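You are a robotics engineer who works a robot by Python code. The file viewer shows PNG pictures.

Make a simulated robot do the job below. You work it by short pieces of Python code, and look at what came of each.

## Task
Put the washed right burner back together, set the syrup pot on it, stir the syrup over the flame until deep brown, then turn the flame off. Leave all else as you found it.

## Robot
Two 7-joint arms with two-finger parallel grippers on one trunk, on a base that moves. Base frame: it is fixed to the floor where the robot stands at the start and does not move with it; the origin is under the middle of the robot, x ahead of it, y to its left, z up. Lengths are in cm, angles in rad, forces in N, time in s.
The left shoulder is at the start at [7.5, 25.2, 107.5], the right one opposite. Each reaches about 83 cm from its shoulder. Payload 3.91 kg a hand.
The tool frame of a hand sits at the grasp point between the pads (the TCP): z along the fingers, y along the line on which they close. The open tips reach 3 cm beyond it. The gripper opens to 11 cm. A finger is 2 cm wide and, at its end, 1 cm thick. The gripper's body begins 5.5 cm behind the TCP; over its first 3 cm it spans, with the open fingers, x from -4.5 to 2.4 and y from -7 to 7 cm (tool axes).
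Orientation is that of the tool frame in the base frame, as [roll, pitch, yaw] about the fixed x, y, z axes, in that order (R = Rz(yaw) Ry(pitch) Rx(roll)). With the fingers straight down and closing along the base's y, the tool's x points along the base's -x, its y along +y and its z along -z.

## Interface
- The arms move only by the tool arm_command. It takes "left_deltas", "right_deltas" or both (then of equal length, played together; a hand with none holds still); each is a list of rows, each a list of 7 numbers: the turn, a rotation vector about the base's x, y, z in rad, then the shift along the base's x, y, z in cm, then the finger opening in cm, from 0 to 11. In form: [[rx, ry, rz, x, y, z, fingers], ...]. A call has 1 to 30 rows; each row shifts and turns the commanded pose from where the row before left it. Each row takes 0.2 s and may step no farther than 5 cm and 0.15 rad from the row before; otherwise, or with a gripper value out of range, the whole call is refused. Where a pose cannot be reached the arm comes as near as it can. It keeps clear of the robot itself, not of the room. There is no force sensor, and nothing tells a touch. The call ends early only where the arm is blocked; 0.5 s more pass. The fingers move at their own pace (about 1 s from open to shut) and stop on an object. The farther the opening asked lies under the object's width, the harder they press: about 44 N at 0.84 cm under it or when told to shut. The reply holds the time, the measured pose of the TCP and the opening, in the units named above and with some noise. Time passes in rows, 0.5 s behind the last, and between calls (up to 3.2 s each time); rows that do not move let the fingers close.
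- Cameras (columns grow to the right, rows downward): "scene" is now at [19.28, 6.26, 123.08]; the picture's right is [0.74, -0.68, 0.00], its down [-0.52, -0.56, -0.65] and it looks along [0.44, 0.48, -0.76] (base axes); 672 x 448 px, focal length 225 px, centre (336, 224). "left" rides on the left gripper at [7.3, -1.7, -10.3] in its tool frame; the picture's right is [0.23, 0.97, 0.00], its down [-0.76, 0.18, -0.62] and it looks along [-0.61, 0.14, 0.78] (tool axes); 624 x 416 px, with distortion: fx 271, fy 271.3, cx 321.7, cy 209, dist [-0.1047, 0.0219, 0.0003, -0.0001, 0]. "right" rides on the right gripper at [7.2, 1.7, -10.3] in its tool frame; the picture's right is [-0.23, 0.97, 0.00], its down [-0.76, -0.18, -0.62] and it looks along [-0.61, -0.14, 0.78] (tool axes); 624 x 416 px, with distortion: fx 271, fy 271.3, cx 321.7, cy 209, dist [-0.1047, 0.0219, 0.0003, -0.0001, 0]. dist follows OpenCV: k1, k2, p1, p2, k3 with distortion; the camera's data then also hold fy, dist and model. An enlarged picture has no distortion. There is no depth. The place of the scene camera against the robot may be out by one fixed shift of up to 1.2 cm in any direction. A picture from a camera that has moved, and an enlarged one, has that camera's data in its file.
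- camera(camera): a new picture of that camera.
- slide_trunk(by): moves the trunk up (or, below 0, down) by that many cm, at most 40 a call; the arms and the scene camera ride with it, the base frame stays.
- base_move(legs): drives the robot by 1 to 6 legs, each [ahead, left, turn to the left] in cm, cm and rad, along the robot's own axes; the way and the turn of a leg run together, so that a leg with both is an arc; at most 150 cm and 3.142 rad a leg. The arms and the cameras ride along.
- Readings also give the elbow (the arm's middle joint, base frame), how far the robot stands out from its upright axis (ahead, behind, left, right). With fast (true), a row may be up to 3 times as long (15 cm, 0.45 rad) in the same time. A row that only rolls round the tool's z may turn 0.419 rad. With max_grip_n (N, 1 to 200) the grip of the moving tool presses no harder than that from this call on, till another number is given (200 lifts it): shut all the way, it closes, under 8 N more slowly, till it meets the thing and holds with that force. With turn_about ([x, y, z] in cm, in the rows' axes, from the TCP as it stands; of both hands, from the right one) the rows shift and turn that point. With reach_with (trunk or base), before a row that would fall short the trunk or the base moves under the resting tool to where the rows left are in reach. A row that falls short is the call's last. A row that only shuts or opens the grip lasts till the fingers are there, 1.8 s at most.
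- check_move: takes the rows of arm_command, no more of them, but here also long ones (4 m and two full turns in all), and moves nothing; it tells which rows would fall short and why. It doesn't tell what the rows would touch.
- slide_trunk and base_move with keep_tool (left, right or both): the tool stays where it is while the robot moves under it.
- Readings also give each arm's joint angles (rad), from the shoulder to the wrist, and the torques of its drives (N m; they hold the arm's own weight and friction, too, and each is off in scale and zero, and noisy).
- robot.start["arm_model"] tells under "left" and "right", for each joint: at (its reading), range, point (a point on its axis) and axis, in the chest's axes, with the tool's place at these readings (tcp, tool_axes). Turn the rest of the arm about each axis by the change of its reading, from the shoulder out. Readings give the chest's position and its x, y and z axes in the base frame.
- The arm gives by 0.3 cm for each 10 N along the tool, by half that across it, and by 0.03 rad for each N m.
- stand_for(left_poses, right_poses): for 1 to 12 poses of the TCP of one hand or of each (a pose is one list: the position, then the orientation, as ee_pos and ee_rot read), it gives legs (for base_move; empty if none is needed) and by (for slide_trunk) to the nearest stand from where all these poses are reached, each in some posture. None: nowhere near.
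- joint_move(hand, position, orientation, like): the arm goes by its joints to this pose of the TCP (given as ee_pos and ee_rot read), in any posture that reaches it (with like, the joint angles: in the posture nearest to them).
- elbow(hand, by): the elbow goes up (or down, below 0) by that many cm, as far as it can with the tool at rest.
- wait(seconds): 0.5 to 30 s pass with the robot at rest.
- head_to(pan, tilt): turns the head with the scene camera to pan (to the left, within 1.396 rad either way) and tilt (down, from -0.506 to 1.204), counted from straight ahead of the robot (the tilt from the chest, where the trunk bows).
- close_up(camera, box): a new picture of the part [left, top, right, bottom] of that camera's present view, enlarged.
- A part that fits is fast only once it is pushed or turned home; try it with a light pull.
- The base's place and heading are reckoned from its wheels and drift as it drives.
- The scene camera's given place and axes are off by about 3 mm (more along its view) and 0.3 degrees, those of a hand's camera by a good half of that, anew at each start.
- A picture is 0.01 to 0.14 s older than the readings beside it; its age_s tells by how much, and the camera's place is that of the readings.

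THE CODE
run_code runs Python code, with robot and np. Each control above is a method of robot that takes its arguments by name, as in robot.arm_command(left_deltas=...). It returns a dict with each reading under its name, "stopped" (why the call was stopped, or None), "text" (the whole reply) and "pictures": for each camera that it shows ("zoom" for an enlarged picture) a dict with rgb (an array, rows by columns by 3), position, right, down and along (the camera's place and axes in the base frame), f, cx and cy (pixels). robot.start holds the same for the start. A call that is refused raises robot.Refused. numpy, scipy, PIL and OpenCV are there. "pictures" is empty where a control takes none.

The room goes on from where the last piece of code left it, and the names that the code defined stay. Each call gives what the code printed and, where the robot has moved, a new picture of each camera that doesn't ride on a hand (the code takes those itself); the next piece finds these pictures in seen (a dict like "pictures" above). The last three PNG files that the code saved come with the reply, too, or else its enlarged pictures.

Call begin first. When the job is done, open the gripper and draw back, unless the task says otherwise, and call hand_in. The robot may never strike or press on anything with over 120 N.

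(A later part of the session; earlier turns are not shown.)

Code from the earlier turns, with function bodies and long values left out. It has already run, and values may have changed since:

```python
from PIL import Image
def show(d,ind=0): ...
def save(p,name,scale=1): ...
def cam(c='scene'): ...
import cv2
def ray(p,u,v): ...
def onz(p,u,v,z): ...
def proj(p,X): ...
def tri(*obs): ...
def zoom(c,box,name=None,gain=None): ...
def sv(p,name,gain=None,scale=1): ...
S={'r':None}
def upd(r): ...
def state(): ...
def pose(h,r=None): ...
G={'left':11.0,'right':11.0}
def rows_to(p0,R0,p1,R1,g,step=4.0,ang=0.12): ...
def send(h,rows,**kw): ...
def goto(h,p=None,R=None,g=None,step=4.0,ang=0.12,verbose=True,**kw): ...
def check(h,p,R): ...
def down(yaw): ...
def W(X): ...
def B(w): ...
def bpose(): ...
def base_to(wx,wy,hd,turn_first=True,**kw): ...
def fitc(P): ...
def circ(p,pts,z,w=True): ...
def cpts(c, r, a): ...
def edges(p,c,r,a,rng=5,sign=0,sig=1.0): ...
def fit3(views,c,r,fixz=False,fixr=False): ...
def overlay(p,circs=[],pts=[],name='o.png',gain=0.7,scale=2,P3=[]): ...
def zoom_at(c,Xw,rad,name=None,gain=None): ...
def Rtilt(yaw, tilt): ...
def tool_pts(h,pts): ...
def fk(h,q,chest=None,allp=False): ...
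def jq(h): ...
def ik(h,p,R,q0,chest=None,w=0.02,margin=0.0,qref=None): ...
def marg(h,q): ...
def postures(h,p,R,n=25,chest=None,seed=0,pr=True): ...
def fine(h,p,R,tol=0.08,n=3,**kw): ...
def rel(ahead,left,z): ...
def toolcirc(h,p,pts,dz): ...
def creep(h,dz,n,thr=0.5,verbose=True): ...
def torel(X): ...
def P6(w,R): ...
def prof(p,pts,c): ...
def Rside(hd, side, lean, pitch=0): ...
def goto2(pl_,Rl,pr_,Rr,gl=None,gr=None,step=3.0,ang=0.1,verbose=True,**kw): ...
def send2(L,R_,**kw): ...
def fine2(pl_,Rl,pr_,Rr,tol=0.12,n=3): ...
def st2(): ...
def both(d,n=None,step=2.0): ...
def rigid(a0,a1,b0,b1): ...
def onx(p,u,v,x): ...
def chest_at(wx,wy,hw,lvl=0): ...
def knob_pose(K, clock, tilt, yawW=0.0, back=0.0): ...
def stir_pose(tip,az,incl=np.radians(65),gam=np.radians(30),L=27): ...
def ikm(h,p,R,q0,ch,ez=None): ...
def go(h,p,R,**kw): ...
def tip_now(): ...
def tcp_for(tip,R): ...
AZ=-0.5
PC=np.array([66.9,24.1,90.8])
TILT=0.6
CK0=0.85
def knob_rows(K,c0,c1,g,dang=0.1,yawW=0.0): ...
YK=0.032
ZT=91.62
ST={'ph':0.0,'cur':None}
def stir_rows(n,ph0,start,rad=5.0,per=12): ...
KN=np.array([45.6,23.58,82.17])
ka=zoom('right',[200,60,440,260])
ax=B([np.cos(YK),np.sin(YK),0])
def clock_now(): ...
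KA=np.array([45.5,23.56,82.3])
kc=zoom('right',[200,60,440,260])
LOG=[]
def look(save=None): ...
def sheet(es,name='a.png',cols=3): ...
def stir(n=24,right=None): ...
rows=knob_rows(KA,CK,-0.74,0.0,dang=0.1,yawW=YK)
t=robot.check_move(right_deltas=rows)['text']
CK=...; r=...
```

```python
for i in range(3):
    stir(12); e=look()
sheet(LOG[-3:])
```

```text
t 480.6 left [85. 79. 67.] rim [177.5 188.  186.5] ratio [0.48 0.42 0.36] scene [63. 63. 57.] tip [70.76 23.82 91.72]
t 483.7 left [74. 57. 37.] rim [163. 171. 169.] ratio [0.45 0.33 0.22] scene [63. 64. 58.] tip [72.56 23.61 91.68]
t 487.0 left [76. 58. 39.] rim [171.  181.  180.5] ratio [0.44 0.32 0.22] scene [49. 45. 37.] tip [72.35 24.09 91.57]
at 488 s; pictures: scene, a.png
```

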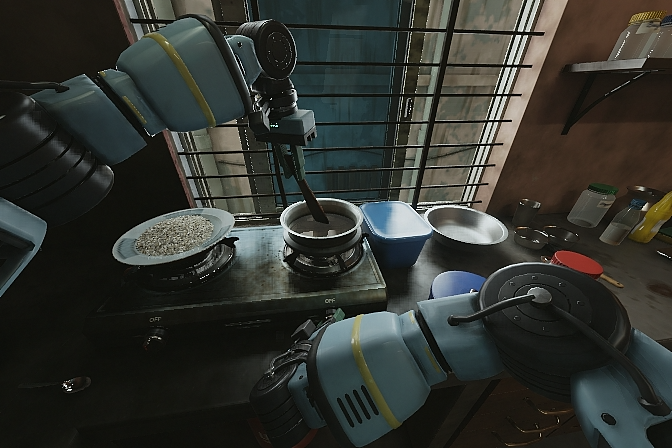

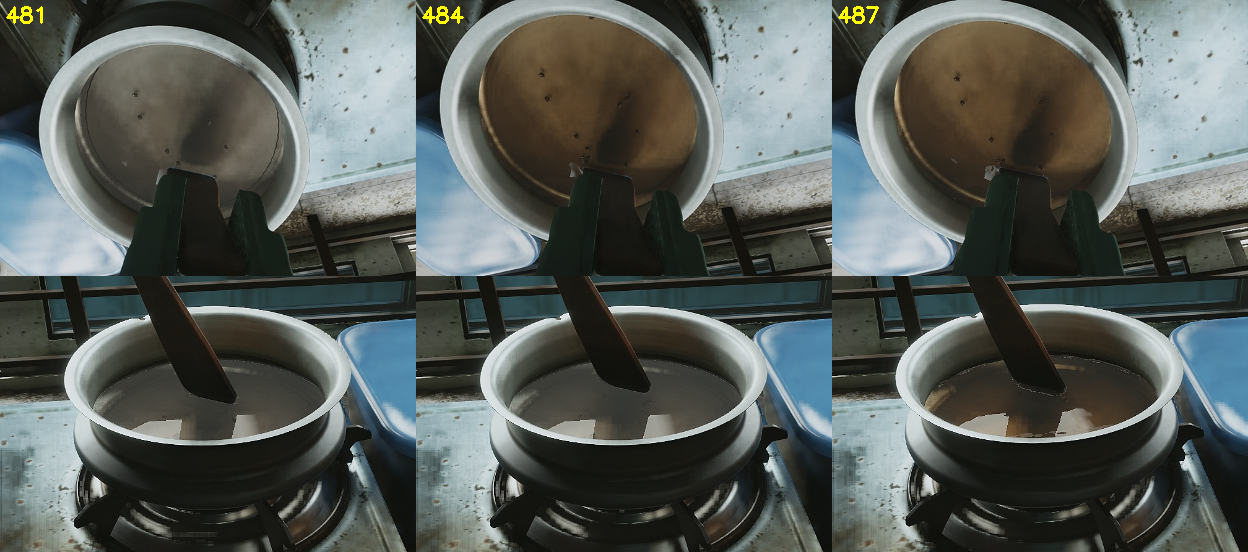

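```python
BASE=[np.array([0.47,0.41,0.355]),np.array([0.45,0.33,0.22])]
def dev(e):
    r=e['l']/e['rim']; return min(np.linalg.norm(r/r[0]-b/b[0])+abs(r[0]-b[0])*2 for b in BASE)
for i in range(6):
    stir(24); e=look(); print('   dev %.3f'%dev(e))
    if dev(e)>0.14: break
sheet(LOG[-6:])
```

```text
t 493.1 left [88. 83. 72.] rim [181.5 192.5 191.5] ratio [0.48 0.43 0.38] scene [62. 62. 56.] tip [70.76 23.59 91.52]
   dev 0.056
t 498.8 left [80. 76. 64.] rim [167.5 179.  178. ] ratio [0.48 0.42 0.36] scene [62. 62. 56.] tip [72.52 23.96 91.65]
   dev 0.032
t 504.4 left [82. 76. 65.] rim [168.5 178.5 178. ] ratio [0.49 0.43 0.37] scene [63. 63. 57.] tip [70.54 23.88 91.52]
   dev 0.039
t 510.0 left [82. 77. 65.] rim [173.5 184.  184.5] ratio [0.47 0.42 0.35] scene [58. 58. 51.] tip [72.54 23.77 91.56]
   dev 0.022
t 515.7 left [83. 78. 65.] rim [173.5 183.  182.5] ratio [0.48 0.43 0.36] scene [64. 64. 58.] tip [70.64 23.8  91.44]
   dev 0.038
t 521.6 left [67. 52. 36.] rim [156.5 166.  165. ] ratio [0.43 0.31 0.22] scene [64. 64. 58.] tip [72.52 23.91 91.61]
   dev 0.065
at 522 s; pictures: scene, a.png
```

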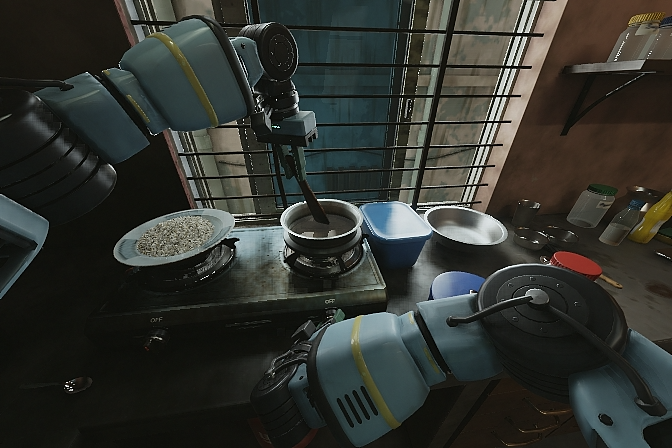

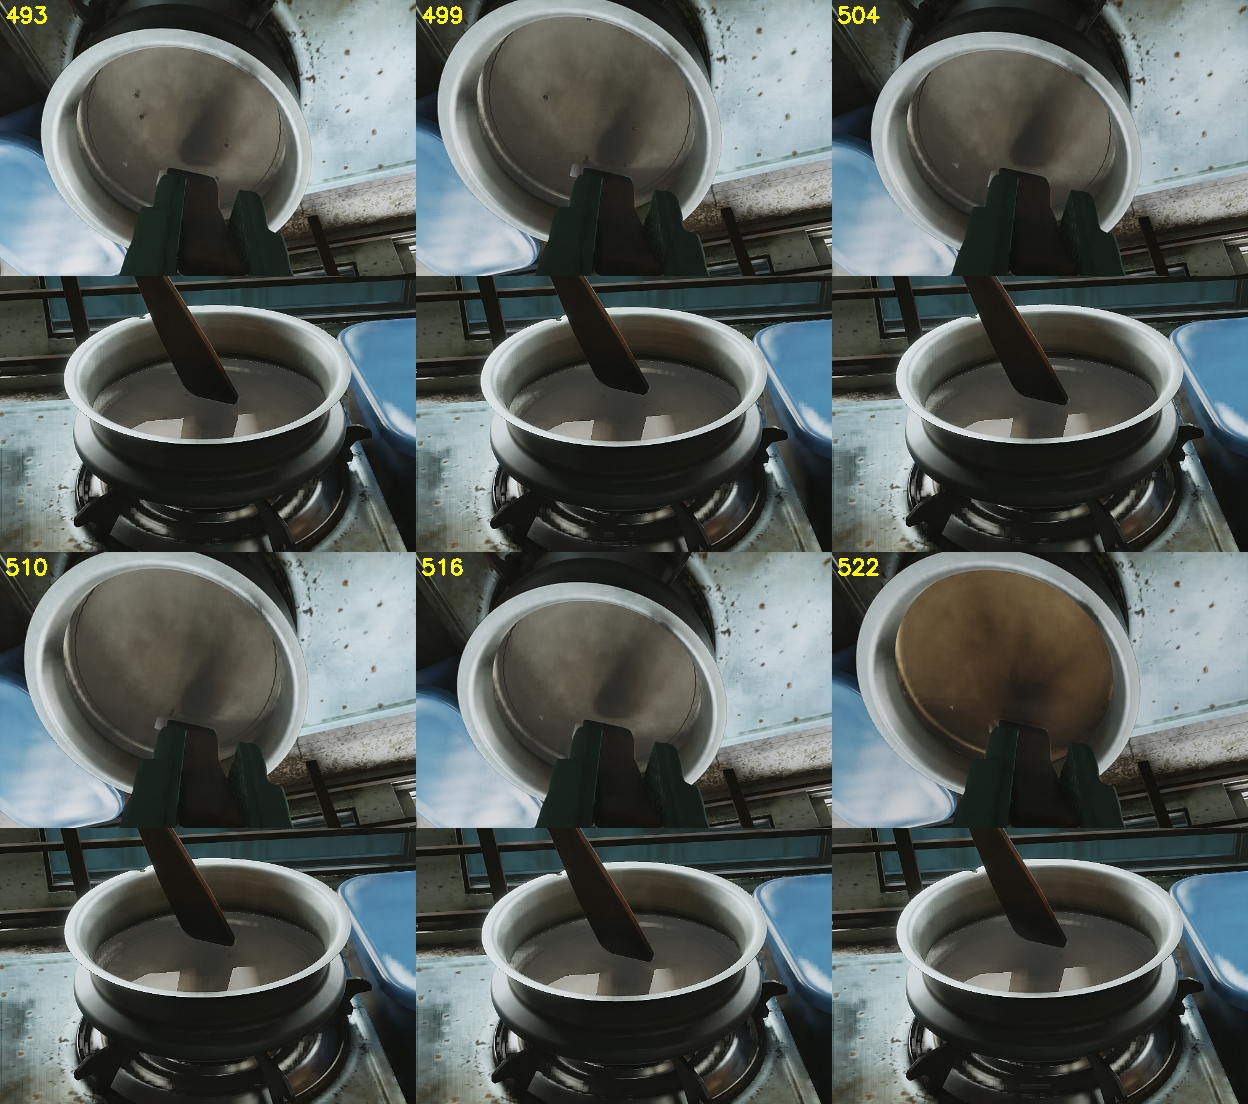

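```python
for i in range(5):
    stir(24); e=look(); print('   dev %.3f'%dev(e))
    if dev(e)>0.14: break
sheet(LOG[-6:])
stir(12)
kd=zoom('right',[240,170,400,277],'b.png',0.8)
```

```text
t 527.4 left [79. 65. 45.] rim [162.  171.5 170.5] ratio [0.49 0.38 0.26] scene [60. 57. 48.] tip [70.58 23.73 91.52]
   dev 0.144
at 531 s; pictures: scene, a.png, b.png
```

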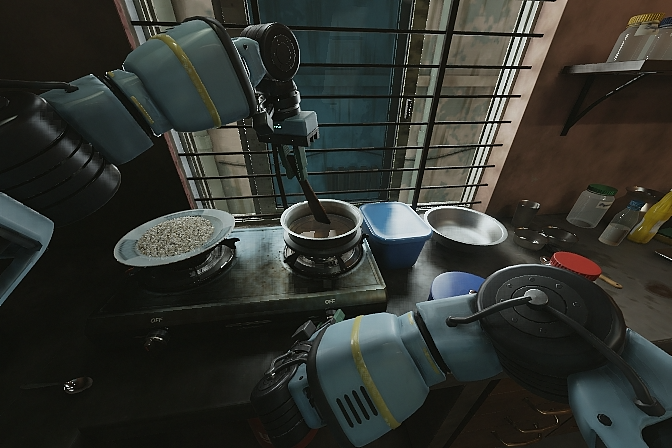

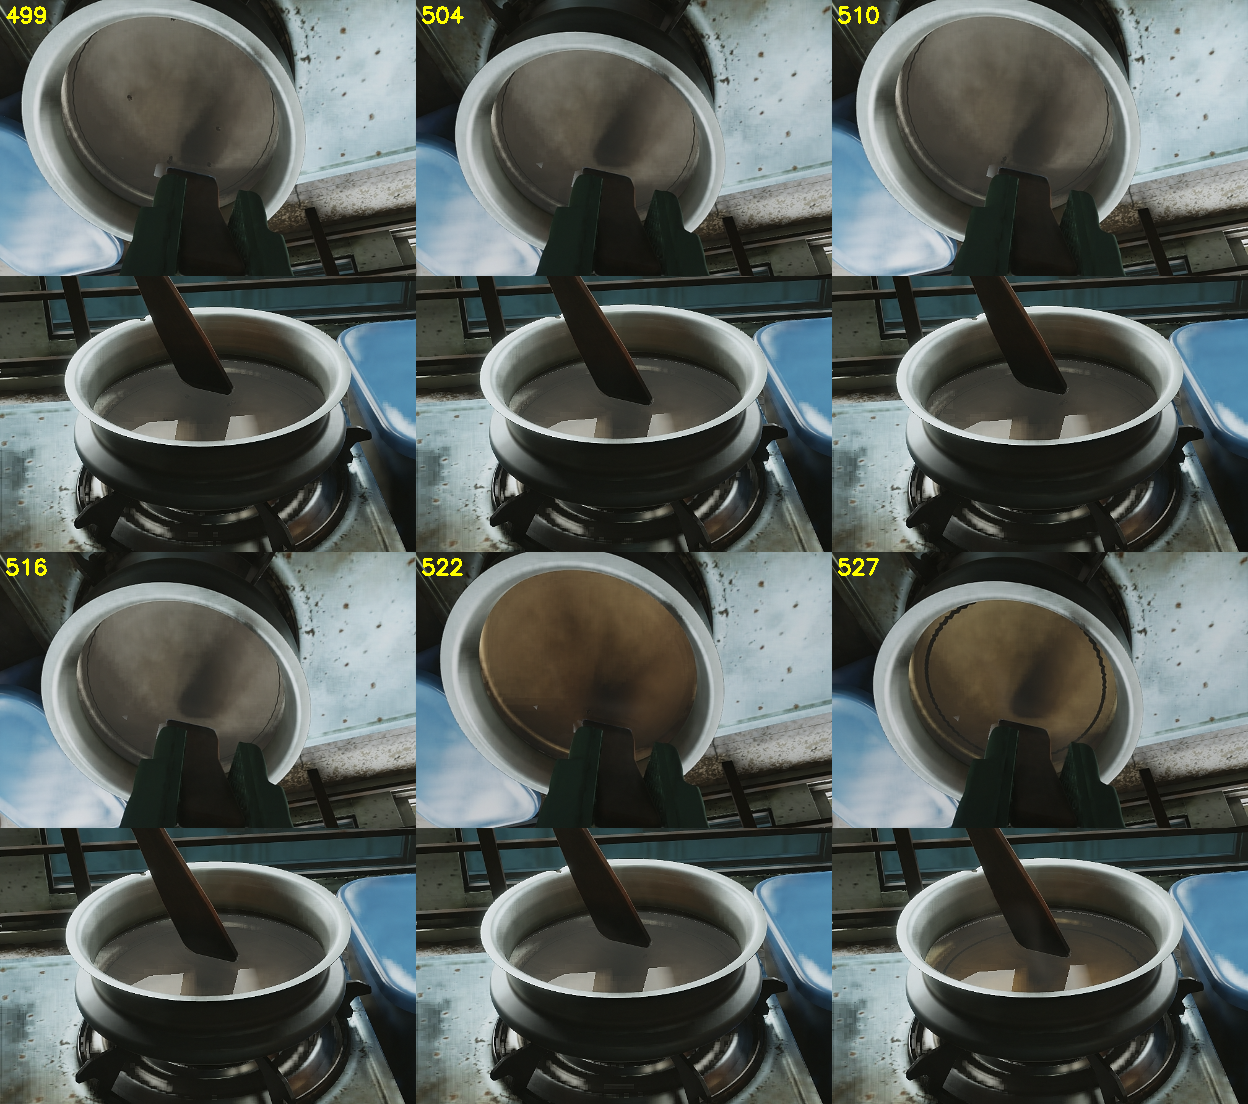

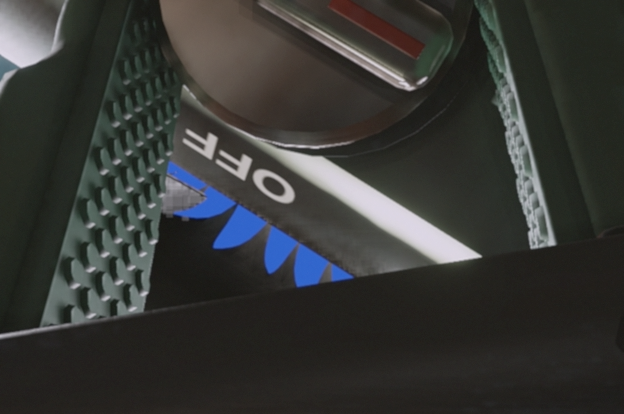

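```python
for i in range(2):
    stir(12); e=look()
sheet(LOG[-3:])
```

```text
t 533.5 left [65. 54. 36.] rim [151. 160. 160.] ratio [0.43 0.34 0.23] scene [60. 57. 48.] tip [72.35 24.03 91.82]
t 536.4 left [84. 71. 49.] rim [174. 185. 184.] ratio [0.48 0.38 0.27] scene [58. 54. 44.] tip [72.32 23.7  91.59]
at 536 s; pictures: scene, a.png
```

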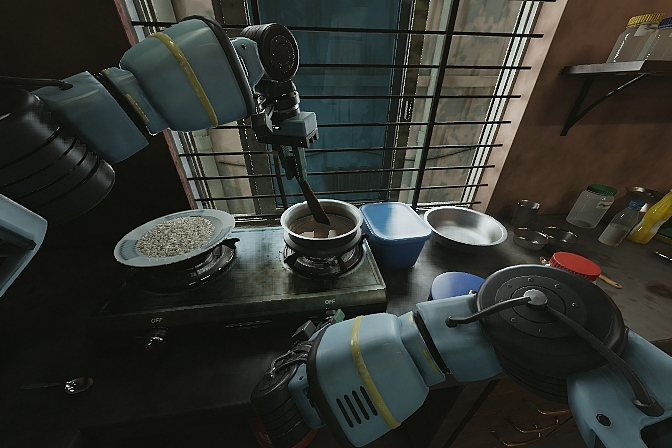

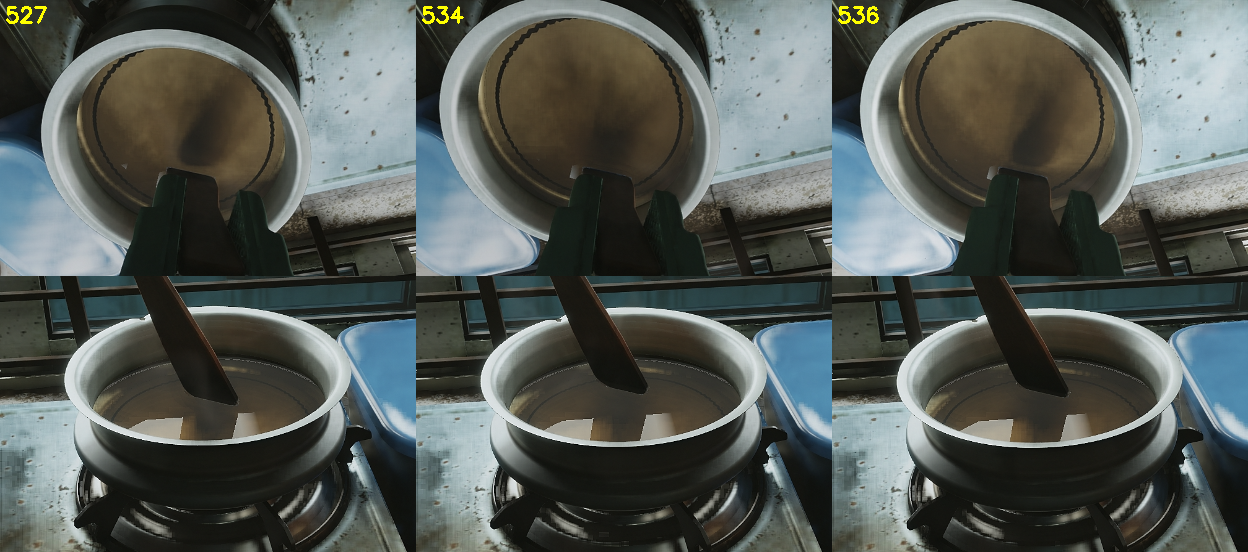

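```python
AZV=np.array([np.cos(AZ),np.sin(AZ)]); LAV=np.array([-AZV[1],AZV[0]])
def stir_rows(n,ph0,start,per=12):
    rows=[]; cur=np.array(start,float); ph=ph0
    for i in range(n):
        ph+=2*np.pi/per
        k=1-0.5*max(0,np.sin(ph/3.0))**2
        t=np.r_[PC[:2]+AZV*(1.1+k*5.6*np.cos(ph))+LAV*k*5.3*np.sin(ph),ZT]
        d=t-cur
        if np.linalg.norm(d)>3.4: d*=3.4/np.linalg.norm(d)
        rows.append([0.0,0.0,0.0]+[float(x) for x in B(d)]+[0.0]); cur=cur+d
    return rows,ph,cur
BASE=[np.array([0.47,0.37,0.255]),np.array([0.45,0.33,0.22])]
for i in range(6):
    stir(12); e=look(); print('   dev %.3f'%dev(e),'' if 'reach' not in S['r']['text'] else S['r']['text'][-600:])
    if dev(e)>0.14: break
sheet(LOG[-6:])
```

```text
t 539.4 left [75. 63. 44.] rim [172. 182. 181.] ratio [0.44 0.35 0.24] scene [61. 59. 49.] tip [72.86 20.85 91.81]
   dev 0.084 
t 542.3 left [74. 61. 43.] rim [167. 177. 176.] ratio [0.44 0.34 0.24] scene [65. 61. 50.] tip [72.68 20.76 91.59]
   dev 0.067 
t 545.1 left [81. 68. 48.] rim [169.  178.5 177. ] ratio [0.48 0.38 0.27] scene [68. 63. 54.] tip [70.99 21.88 91.64]
   dev 0.043 
t 548.0 left [73. 60. 43.] rim [161.  170.  168.5] ratio [0.45 0.35 0.26] scene [66. 63. 54.] tip [72.77 20.7  91.5 ]
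   dev 0.055 
t 551.0 left [77. 65. 47.] rim [167. 177. 176.] ratio [0.46 0.37 0.27] scene [67. 63. 53.] tip [72.64 21.21 91.59]
   dev 0.056 
t 553.9 left [85. 71. 53.] rim [178.  188.5 187.5] ratio [0.48 0.38 0.28] scene [62. 57. 47.] tip [70.98 21.87 91.55]
   dev 0.064
at 554 s; pictures: scene, a.png
```

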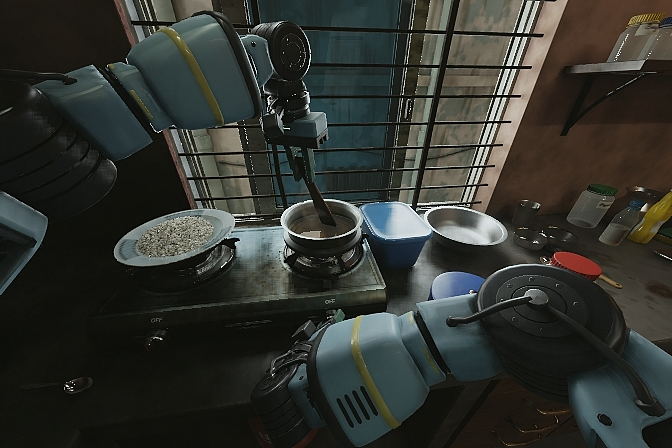

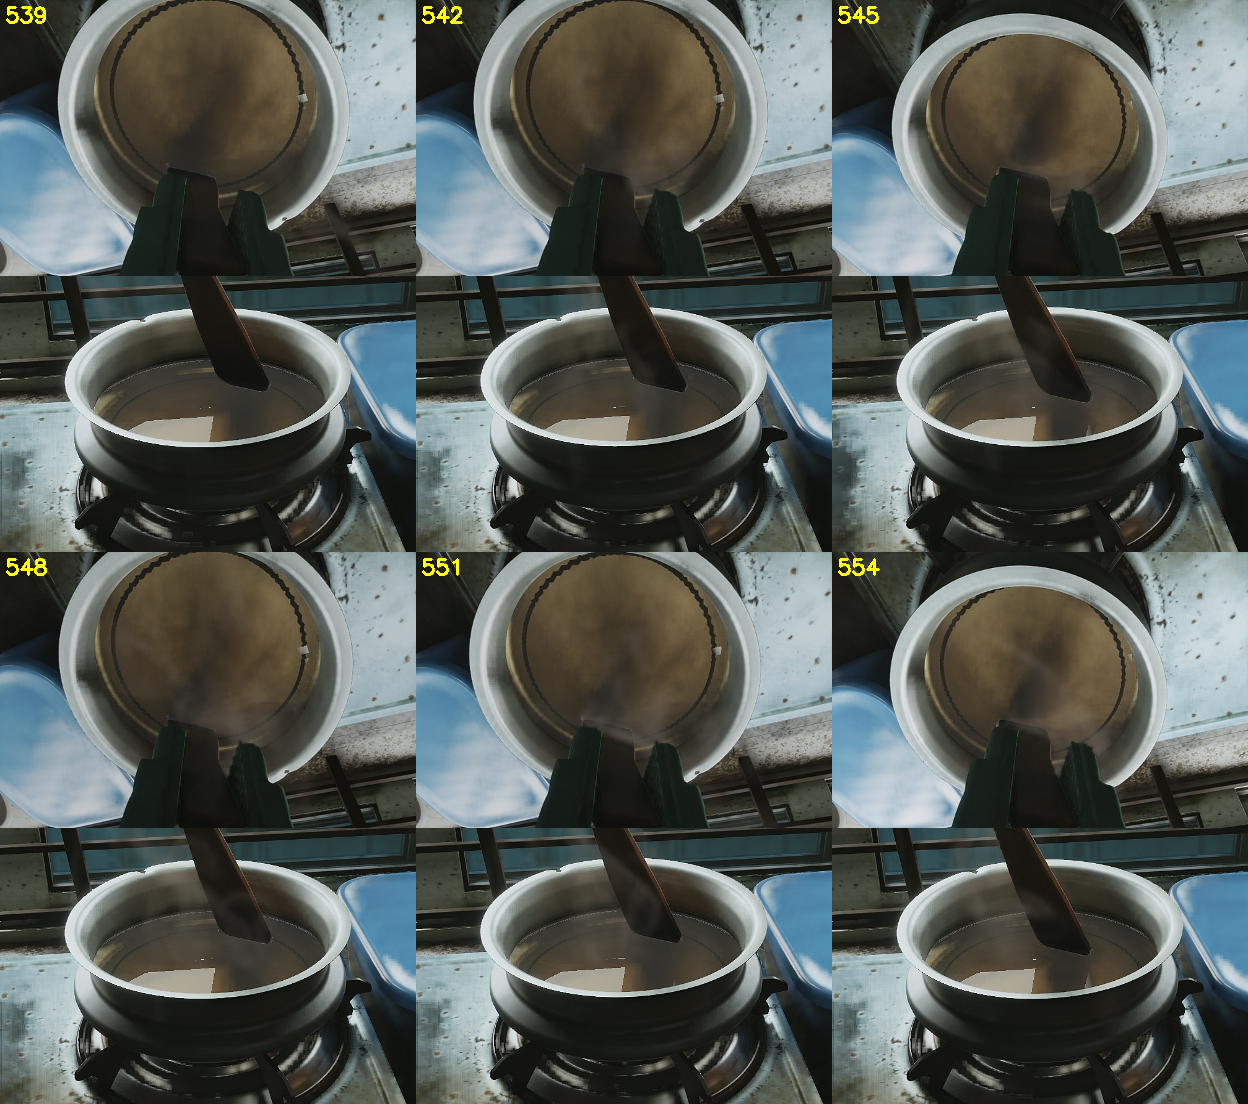

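```python
for i in range(12):
    stir(12); e=look(); print('   dev %.3f'%dev(e))
    if dev(e)>0.15: break
sheet(LOG[-11::2])
```

```text
t 556.8 left [78. 69. 58.] rim [162.5 170.  169.5] ratio [0.48 0.41 0.34] scene [72. 70. 63.] tip [72.76 20.56 91.57]
   dev 0.200
at 557 s; pictures: scene, a.png
```

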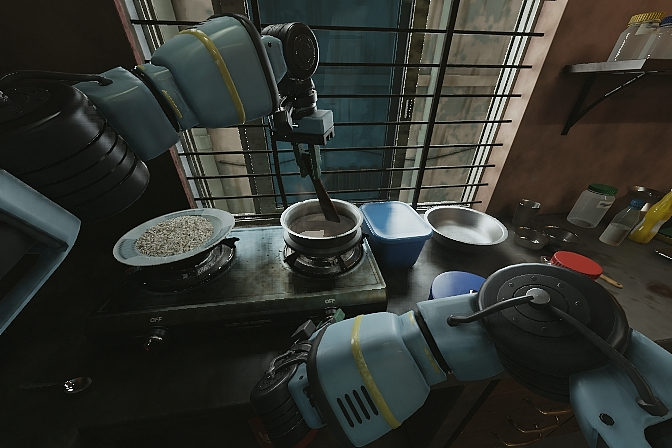

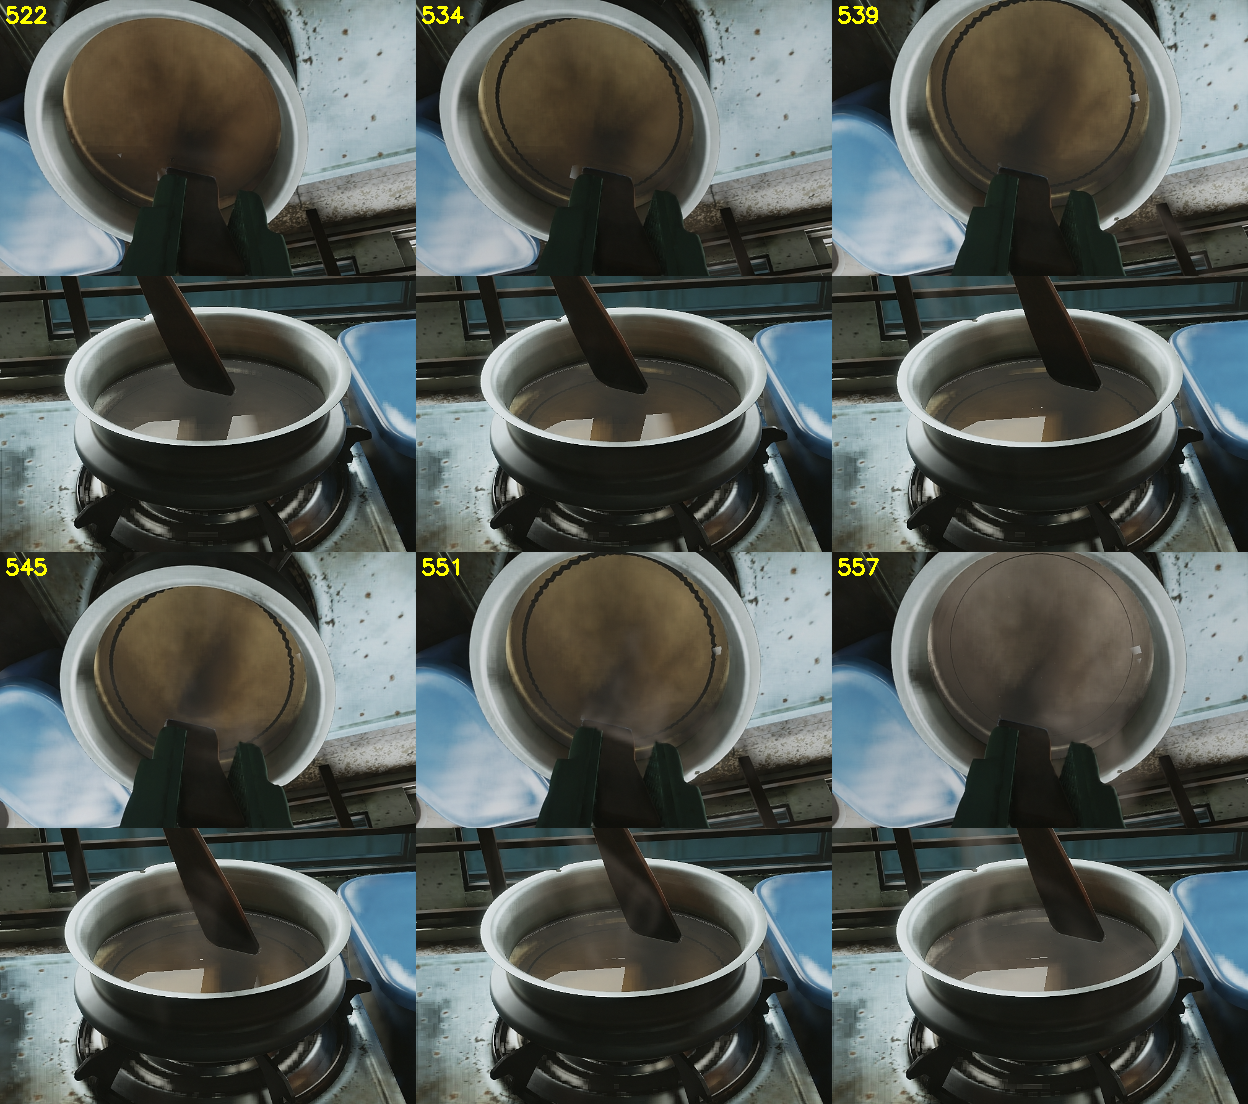

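```python
def darker(e,rmin=0.40,gr=0.68):
    r=e['l']/e['rim']; return r[0]<rmin or r[1]/r[0]<gr
for i in range(8):
    stir(12); e=look()
    if darker(e): break
sheet(LOG[-6:])
```

```text
t 559.6 left [82. 73. 61.] rim [173. 182. 180.] ratio [0.47 0.4  0.34] scene [72. 70. 63.] tip [72.71 21.08 91.84]
t 562.4 left [81. 72. 61.] rim [158.5 168.  167. ] ratio [0.51 0.43 0.37] scene [71. 69. 61.] tip [71.13 21.9  91.59]
t 565.3 left [81. 72. 61.] rim [157. 165. 165.] ratio [0.52 0.44 0.37] scene [70. 68. 61.] tip [72.8  21.01 91.59]
t 568.2 left [82. 73. 62.] rim [171. 181. 180.] ratio [0.48 0.4  0.34] scene [78. 74. 66.] tip [72.84 20.68 91.71]
t 571.0 left [84. 75. 63.] rim [161.5 171.  170.5] ratio [0.52 0.44 0.37] scene [76. 73. 65.] tip [70.82 22.   91.65]
t 574.0 left [96. 87. 75.] rim [179. 191. 189.] ratio [0.54 0.46 0.4 ] scene [80. 77. 69.] tip [72.66 20.94 91.68]
t 576.9 left [107.  97.  86.] rim [178. 189. 188.] ratio [0.6  0.51 0.46] scene [76. 72. 65.] tip [72.65 20.75 91.34]
t 579.7 left [93. 84. 72.] rim [169.5 180.5 180. ] ratio [0.55 0.47 0.4 ] scene [75. 72. 64.] tip [70.9  21.85 91.59]
at 580 s; pictures: scene, a.png
```

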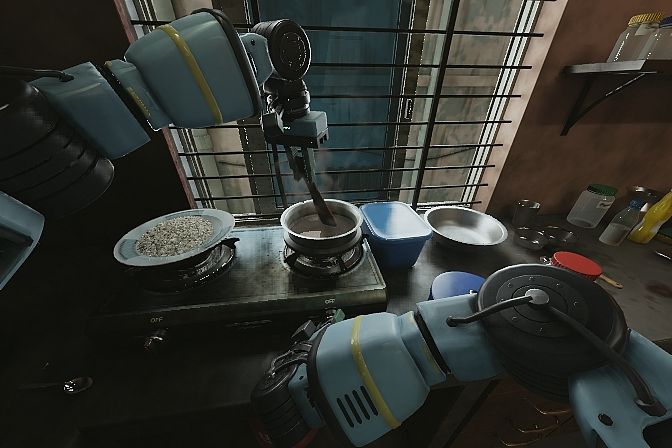

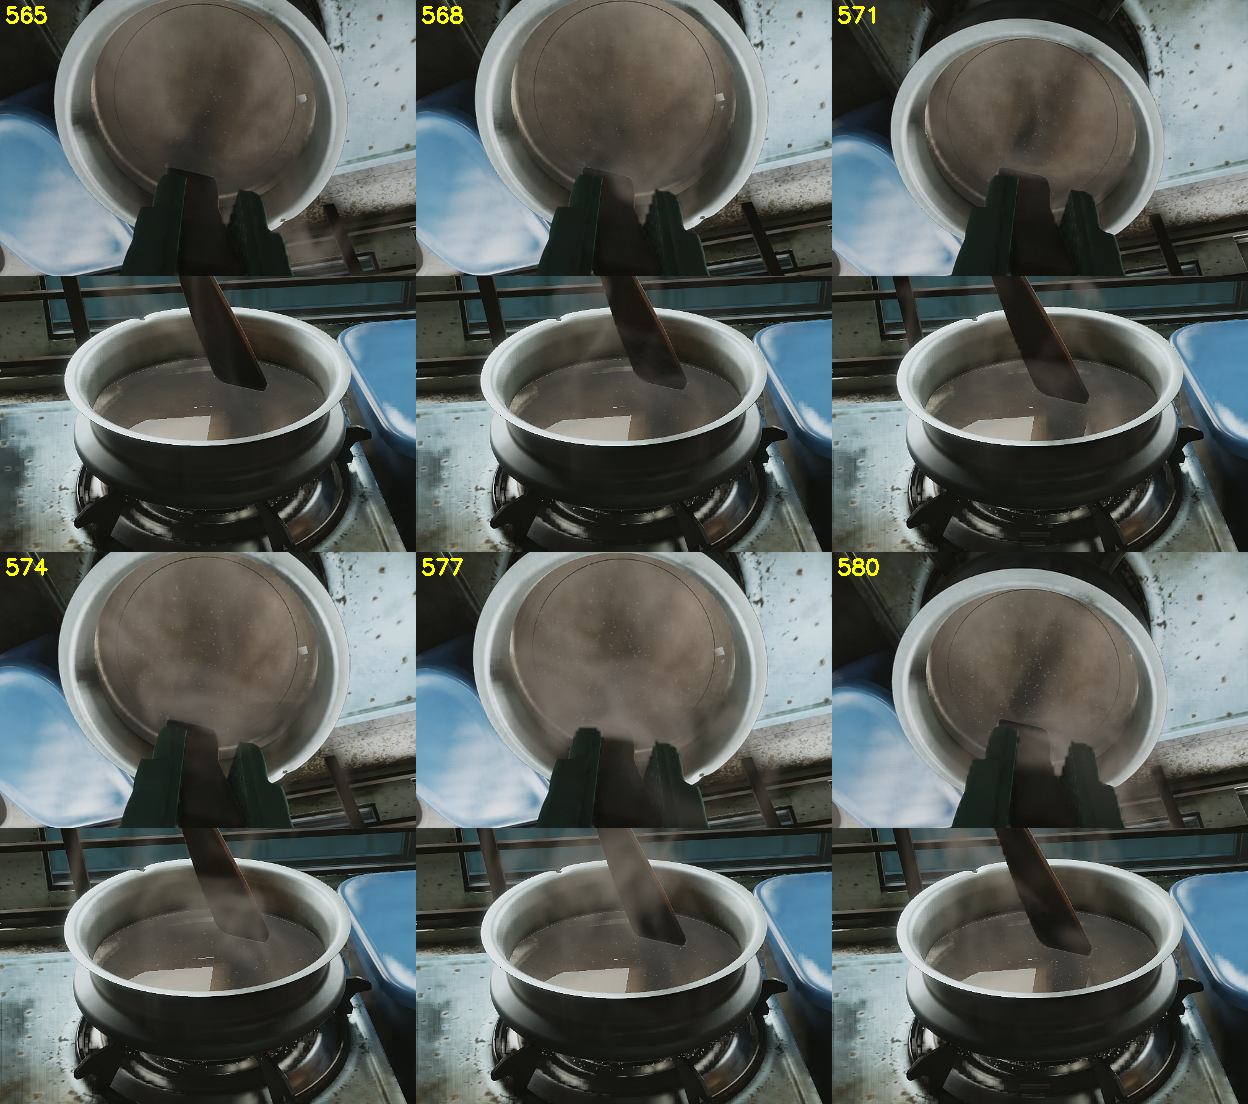

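```python
for i in range(8):
    stir(12); e=look()
    if darker(e,0.43,0.8): break
sheet(LOG[-6:])
```

```text
t 582.6 left [99. 90. 77.] rim [185. 196. 195.] ratio [0.54 0.46 0.39] scene [76. 73. 65.] tip [72.84 20.75 91.79]
t 585.5 left [76. 68. 58.] rim [148. 156. 157.] ratio [0.51 0.44 0.37] scene [77. 74. 67.] tip [72.4  21.13 91.31]
t 588.2 left [94. 85. 74.] rim [153.5 164.  163. ] ratio [0.61 0.52 0.45] scene [89. 84. 76.] tip [71.06 21.97 91.85]
t 591.2 left [108.  99.  87.] rim [174. 183. 182.] ratio [0.62 0.54 0.48] scene [87. 82. 74.] tip [72.71 20.75 91.64]
t 594.5 left [94. 84. 71.] rim [171.5 181.5 180.5] ratio [0.55 0.46 0.39] scene [80. 76. 68.] tip [72.83 20.9  91.96]
t 597.3 left [108.  98.  85.] rim [171.5 181.5 181.5] ratio [0.63 0.54 0.47] scene [81. 77. 69.] tip [71.11 21.86 91.4 ]
t 600.3 left [100.  89.  77.] rim [182. 192. 191.] ratio [0.55 0.46 0.4 ] scene [79. 76. 68.] tip [72.77 20.92 91.75]
t 603.2 left [86. 76. 66.] rim [162. 172. 171.] ratio [0.53 0.44 0.39] scene [73. 69. 61.] tip [72.66 21.01 91.7 ]
at 603 s; pictures: scene, a.png
```

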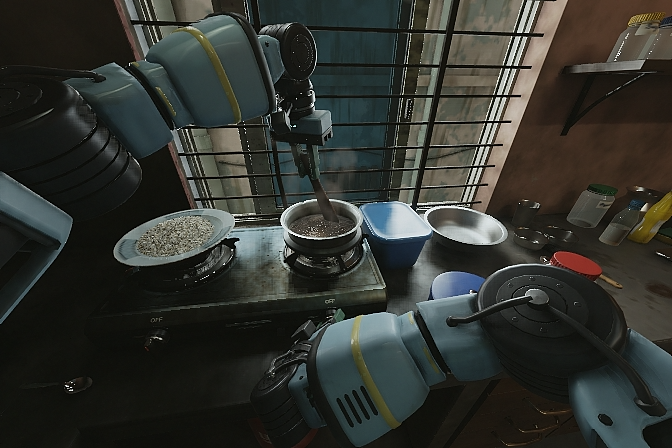

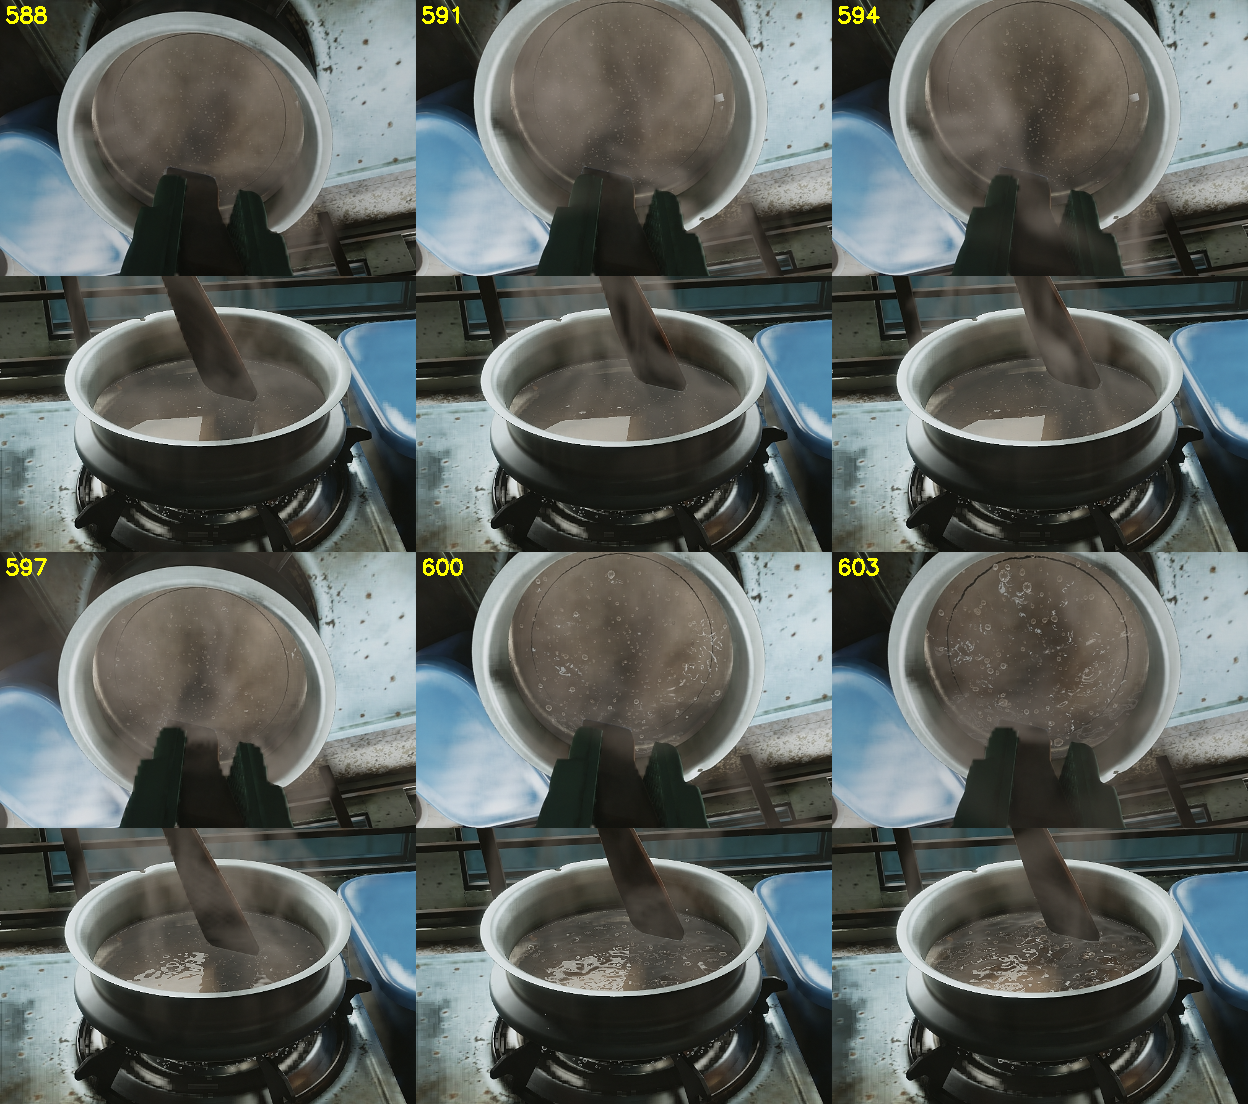

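```python
for i in range(5):
    stir(12); e=look()
    if darker(e,0.43,0.8): break
sheet(LOG[-5::2])
```

```text
t 606.2 left [95. 83. 70.] rim [169.  179.  178.5] ratio [0.56 0.46 0.39] scene [73. 69. 61.] tip [71.18 22.   91.39]
t 609.0 left [81. 71. 60.] rim [159. 167. 167.] ratio [0.51 0.43 0.36] scene [72. 66. 59.] tip [72.99 20.82 91.64]
t 611.9 left [95. 84. 73.] rim [169. 179. 178.] ratio [0.56 0.47 0.41] scene [71. 64. 56.] tip [72.51 21.01 91.78]
t 614.7 left [79. 65. 53.] rim [161.5 172.  171.5] ratio [0.49 0.38 0.31] scene [74. 69. 61.] tip [71.09 21.9  91.55]
at 615 s; pictures: scene, a.png
```

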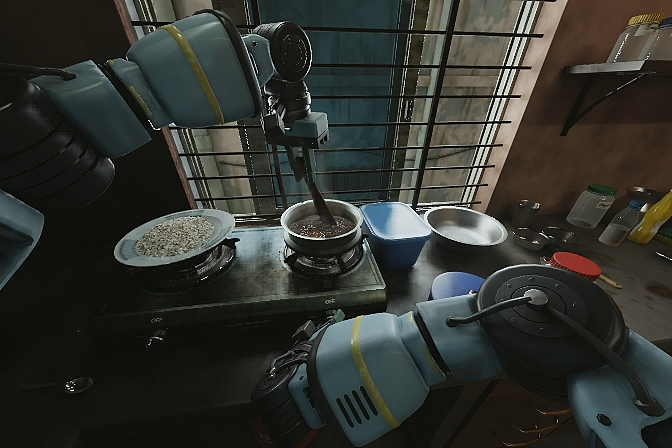

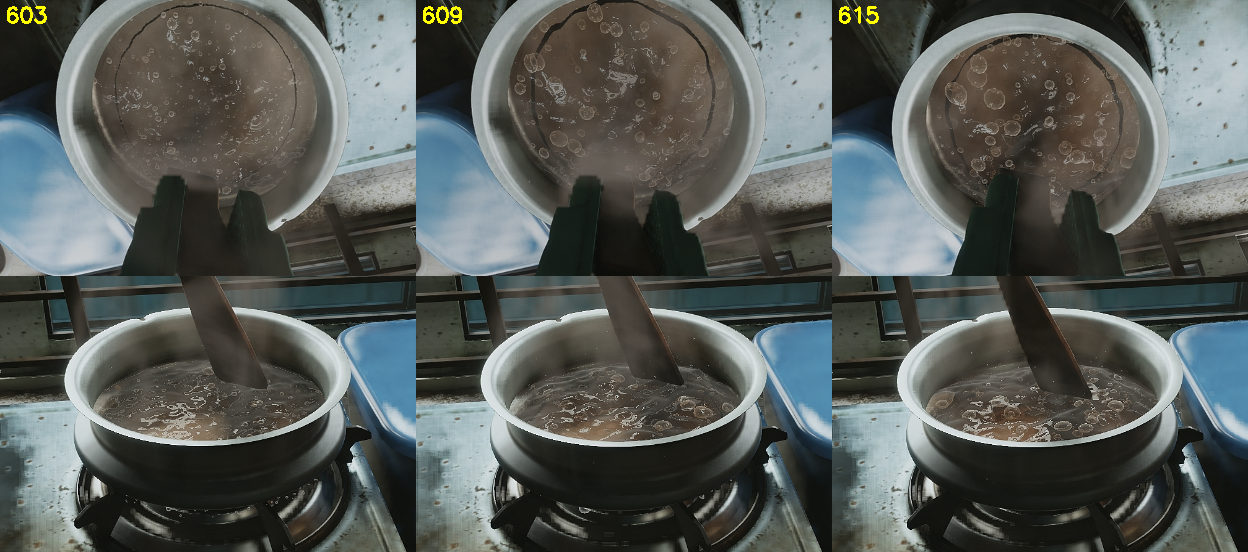

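```python
def clearcol(e):
    a=cv2.GaussianBlur(e['zl'],(0,0),2).astype(float)
    yy,xx=np.mgrid[:a.shape[0],:a.shape[1]]
    m=((xx-305)/125)**2+((yy-150)/80)**2<1
    px=a[m]; sat=(px[:,0]-px[:,2])/px[:,0]; k=sat>np.percentile(sat,75)
    c=np.median(px[k],axis=0)*175/e['rim'][0]; return c
for i in range(2):
    stir(12); e=look()
for e in LOG[-22:]: c=clearcol(e); print(e['t'],c,'G/R %.2f B/R %.2f'%(c[1]/c[0],c[2]/c[0]))
sv(np.hstack([LOG[-2]['zl'],LOG[-1]['zl']]),'a.png')
```

```text
t 617.7 left [84. 71. 60.] rim [176. 186. 186.] ratio [0.48 0.38 0.32] scene [67. 62. 54.] tip [72.55 20.89 91.66]
t 620.6 left [85. 72. 61.] rim [164. 174. 172.] ratio [0.52 0.41 0.35] scene [65. 58. 50.] tip [72.86 20.91 91.38]
559.6 [88.01 77.89 63.73] G/R 0.89 B/R 0.72
562.4 [87.22 77.29 65.14] G/R 0.89 B/R 0.75
565.3 [80.25 71.34 59.08] G/R 0.89 B/R 0.74
568.2 [91.08 80.85 66.52] G/R 0.89 B/R 0.73
571.0 [88.85 78.02 65.02] G/R 0.88 B/R 0.73
574.0 [87.99 78.21 65.5 ] G/R 0.89 B/R 0.74
576.9 [91.43 82.58 69.8 ] G/R 0.90 B/R 0.76
579.7 [94.99 85.69 72.27] G/R 0.90 B/R 0.76
582.6 [88.92 79.46 68.11] G/R 0.89 B/R 0.77
585.5 [94.59 82.77 69.76] G/R 0.88 B/R 0.74
588.2 [106.03  94.63  82.08] G/R 0.89 B/R 0.77
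591.2 [98.56 89.51 78.45] G/R 0.91 B/R 0.80
594.5 [86.73 75.51 63.27] G/R 0.87 B/R 0.73
597.3 [110.2   98.98  84.69] G/R 0.90 B/R 0.77
600.3 [97.12 86.54 73.08] G/R 0.89 B/R 0.75
603.2 [85.34 74.54 62.65] G/R 0.87 B/R 0.73
606.2 [103.55  89.05  73.52] G/R 0.86 B/R 0.71
609.0 [85.85 72.64 60.53] G/R 0.85 B/R 0.71
611.9 [94.23 80.77 68.34] G/R 0.86 B/R 0.73
614.7 [88.85 71.52 56.35] G/R 0.80 B/R 0.63
617.7 [83.52 68.61 54.69] G/R 0.82 B/R 0.65
620.6 [88.57 72.56 58.69] G/R 0.82 B/R 0.66
at 621 s; pictures: scene, a.png
```

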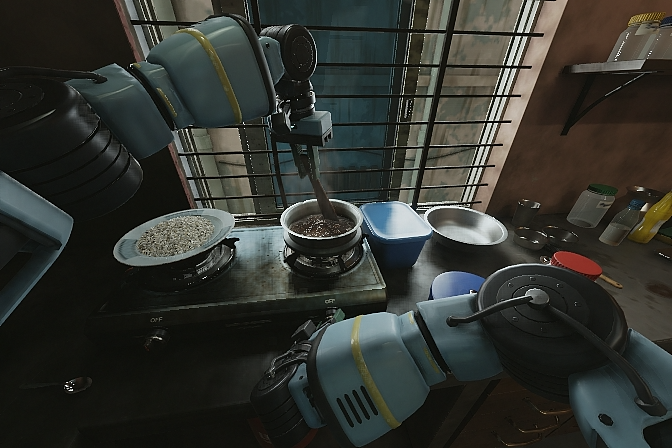

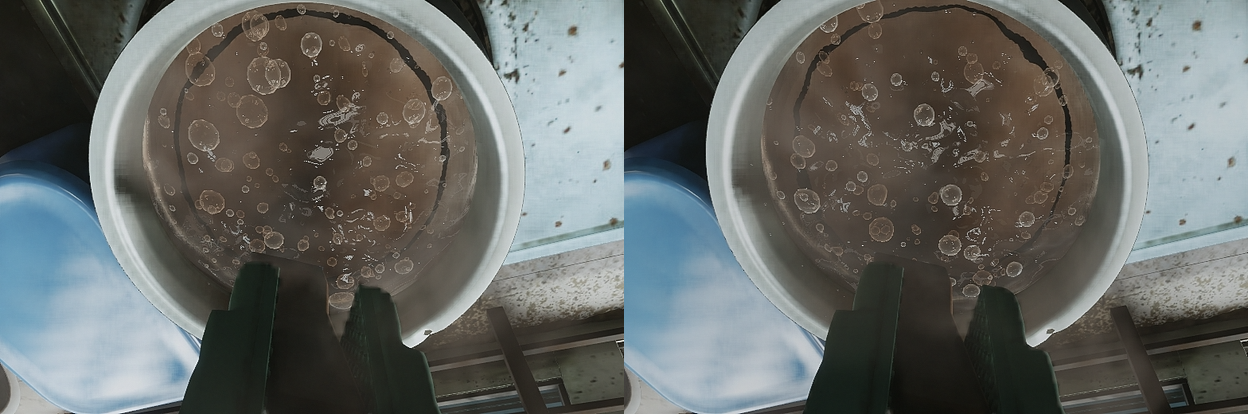

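```python
def rounds(n,stop=None):
    for i in range(n):
        stir(12); e=look(); c=clearcol(e); print('      clear',c,'G/R %.2f B/R %.2f'%(c[1]/c[0],c[2]/c[0]))
        if stop and c[0]<stop: break
rounds(3,68)
sheet(LOG[-3:])
```

```text
t 623.5 left [86. 69. 57.] rim [184.  194.5 193. ] ratio [0.47 0.35 0.3 ] scene [62. 54. 45.] tip [71.01 21.7  91.83]
      clear [87.5  68.48 53.26] G/R 0.78 B/R 0.61
t 626.4 left [72. 58. 46.] rim [174. 185. 182.] ratio [0.41 0.31 0.25] scene [53. 47. 40.] tip [72.55 20.7  91.66]
      clear [78.45 60.34 45.26] G/R 0.77 B/R 0.58
t 629.3 left [85. 71. 60.] rim [175. 185. 183.] ratio [0.49 0.38 0.33] scene [57. 50. 43.] tip [72.73 20.9  91.57]
      clear [89. 72. 60.] G/R 0.81 B/R 0.67
at 629 s; pictures: scene, a.png
```

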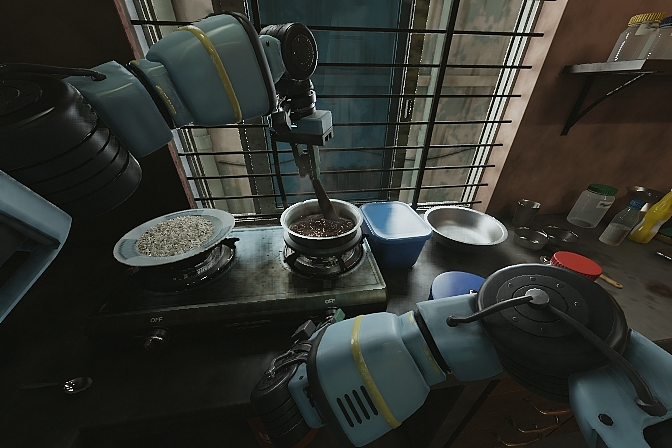

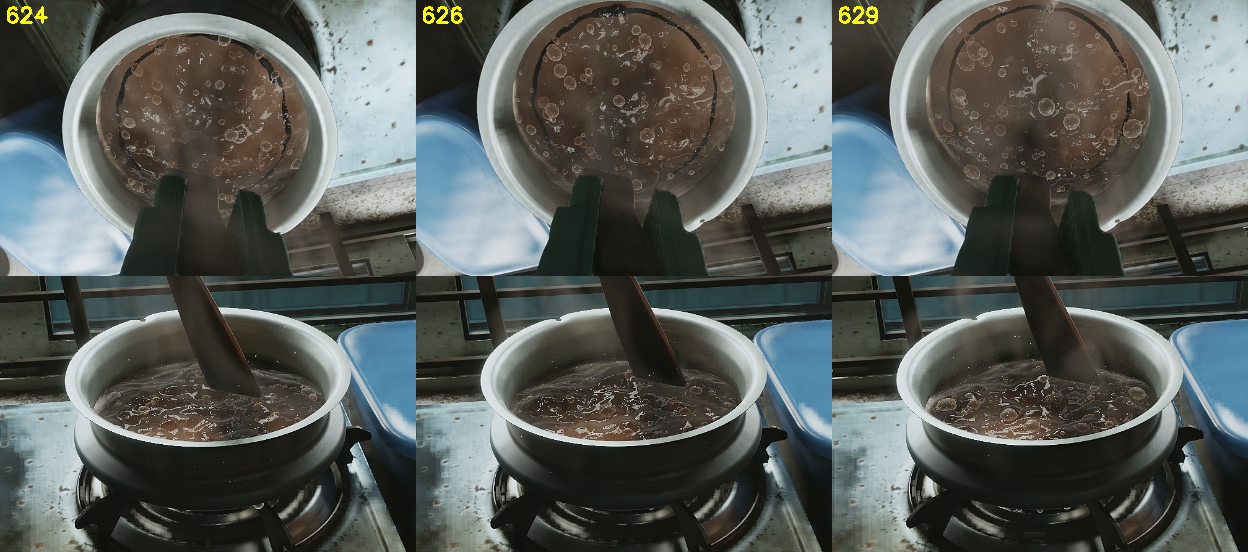

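```python
rounds(3,62)
sheet(LOG[-3:])
```

```text
t 632.1 left [71. 57. 47.] rim [152. 160. 159.] ratio [0.47 0.36 0.3 ] scene [54. 47. 40.] tip [71.12 22.09 91.51]
      clear [84.05 63.32 48.36] G/R 0.75 B/R 0.58
t 634.9 left [90. 76. 66.] rim [173. 182. 180.] ratio [0.52 0.42 0.37] scene [56. 48. 41.] tip [72.62 20.8  91.41]
      clear [65.75 49.57 38.44] G/R 0.75 B/R 0.58
t 637.8 left [80. 67. 56.] rim [174. 185. 184.] ratio [0.46 0.36 0.3 ] scene [50. 42. 35.] tip [72.94 21.06 91.58]
      clear [72.41 56.32 45.26] G/R 0.78 B/R 0.63
at 638 s; pictures: scene, a.png
```

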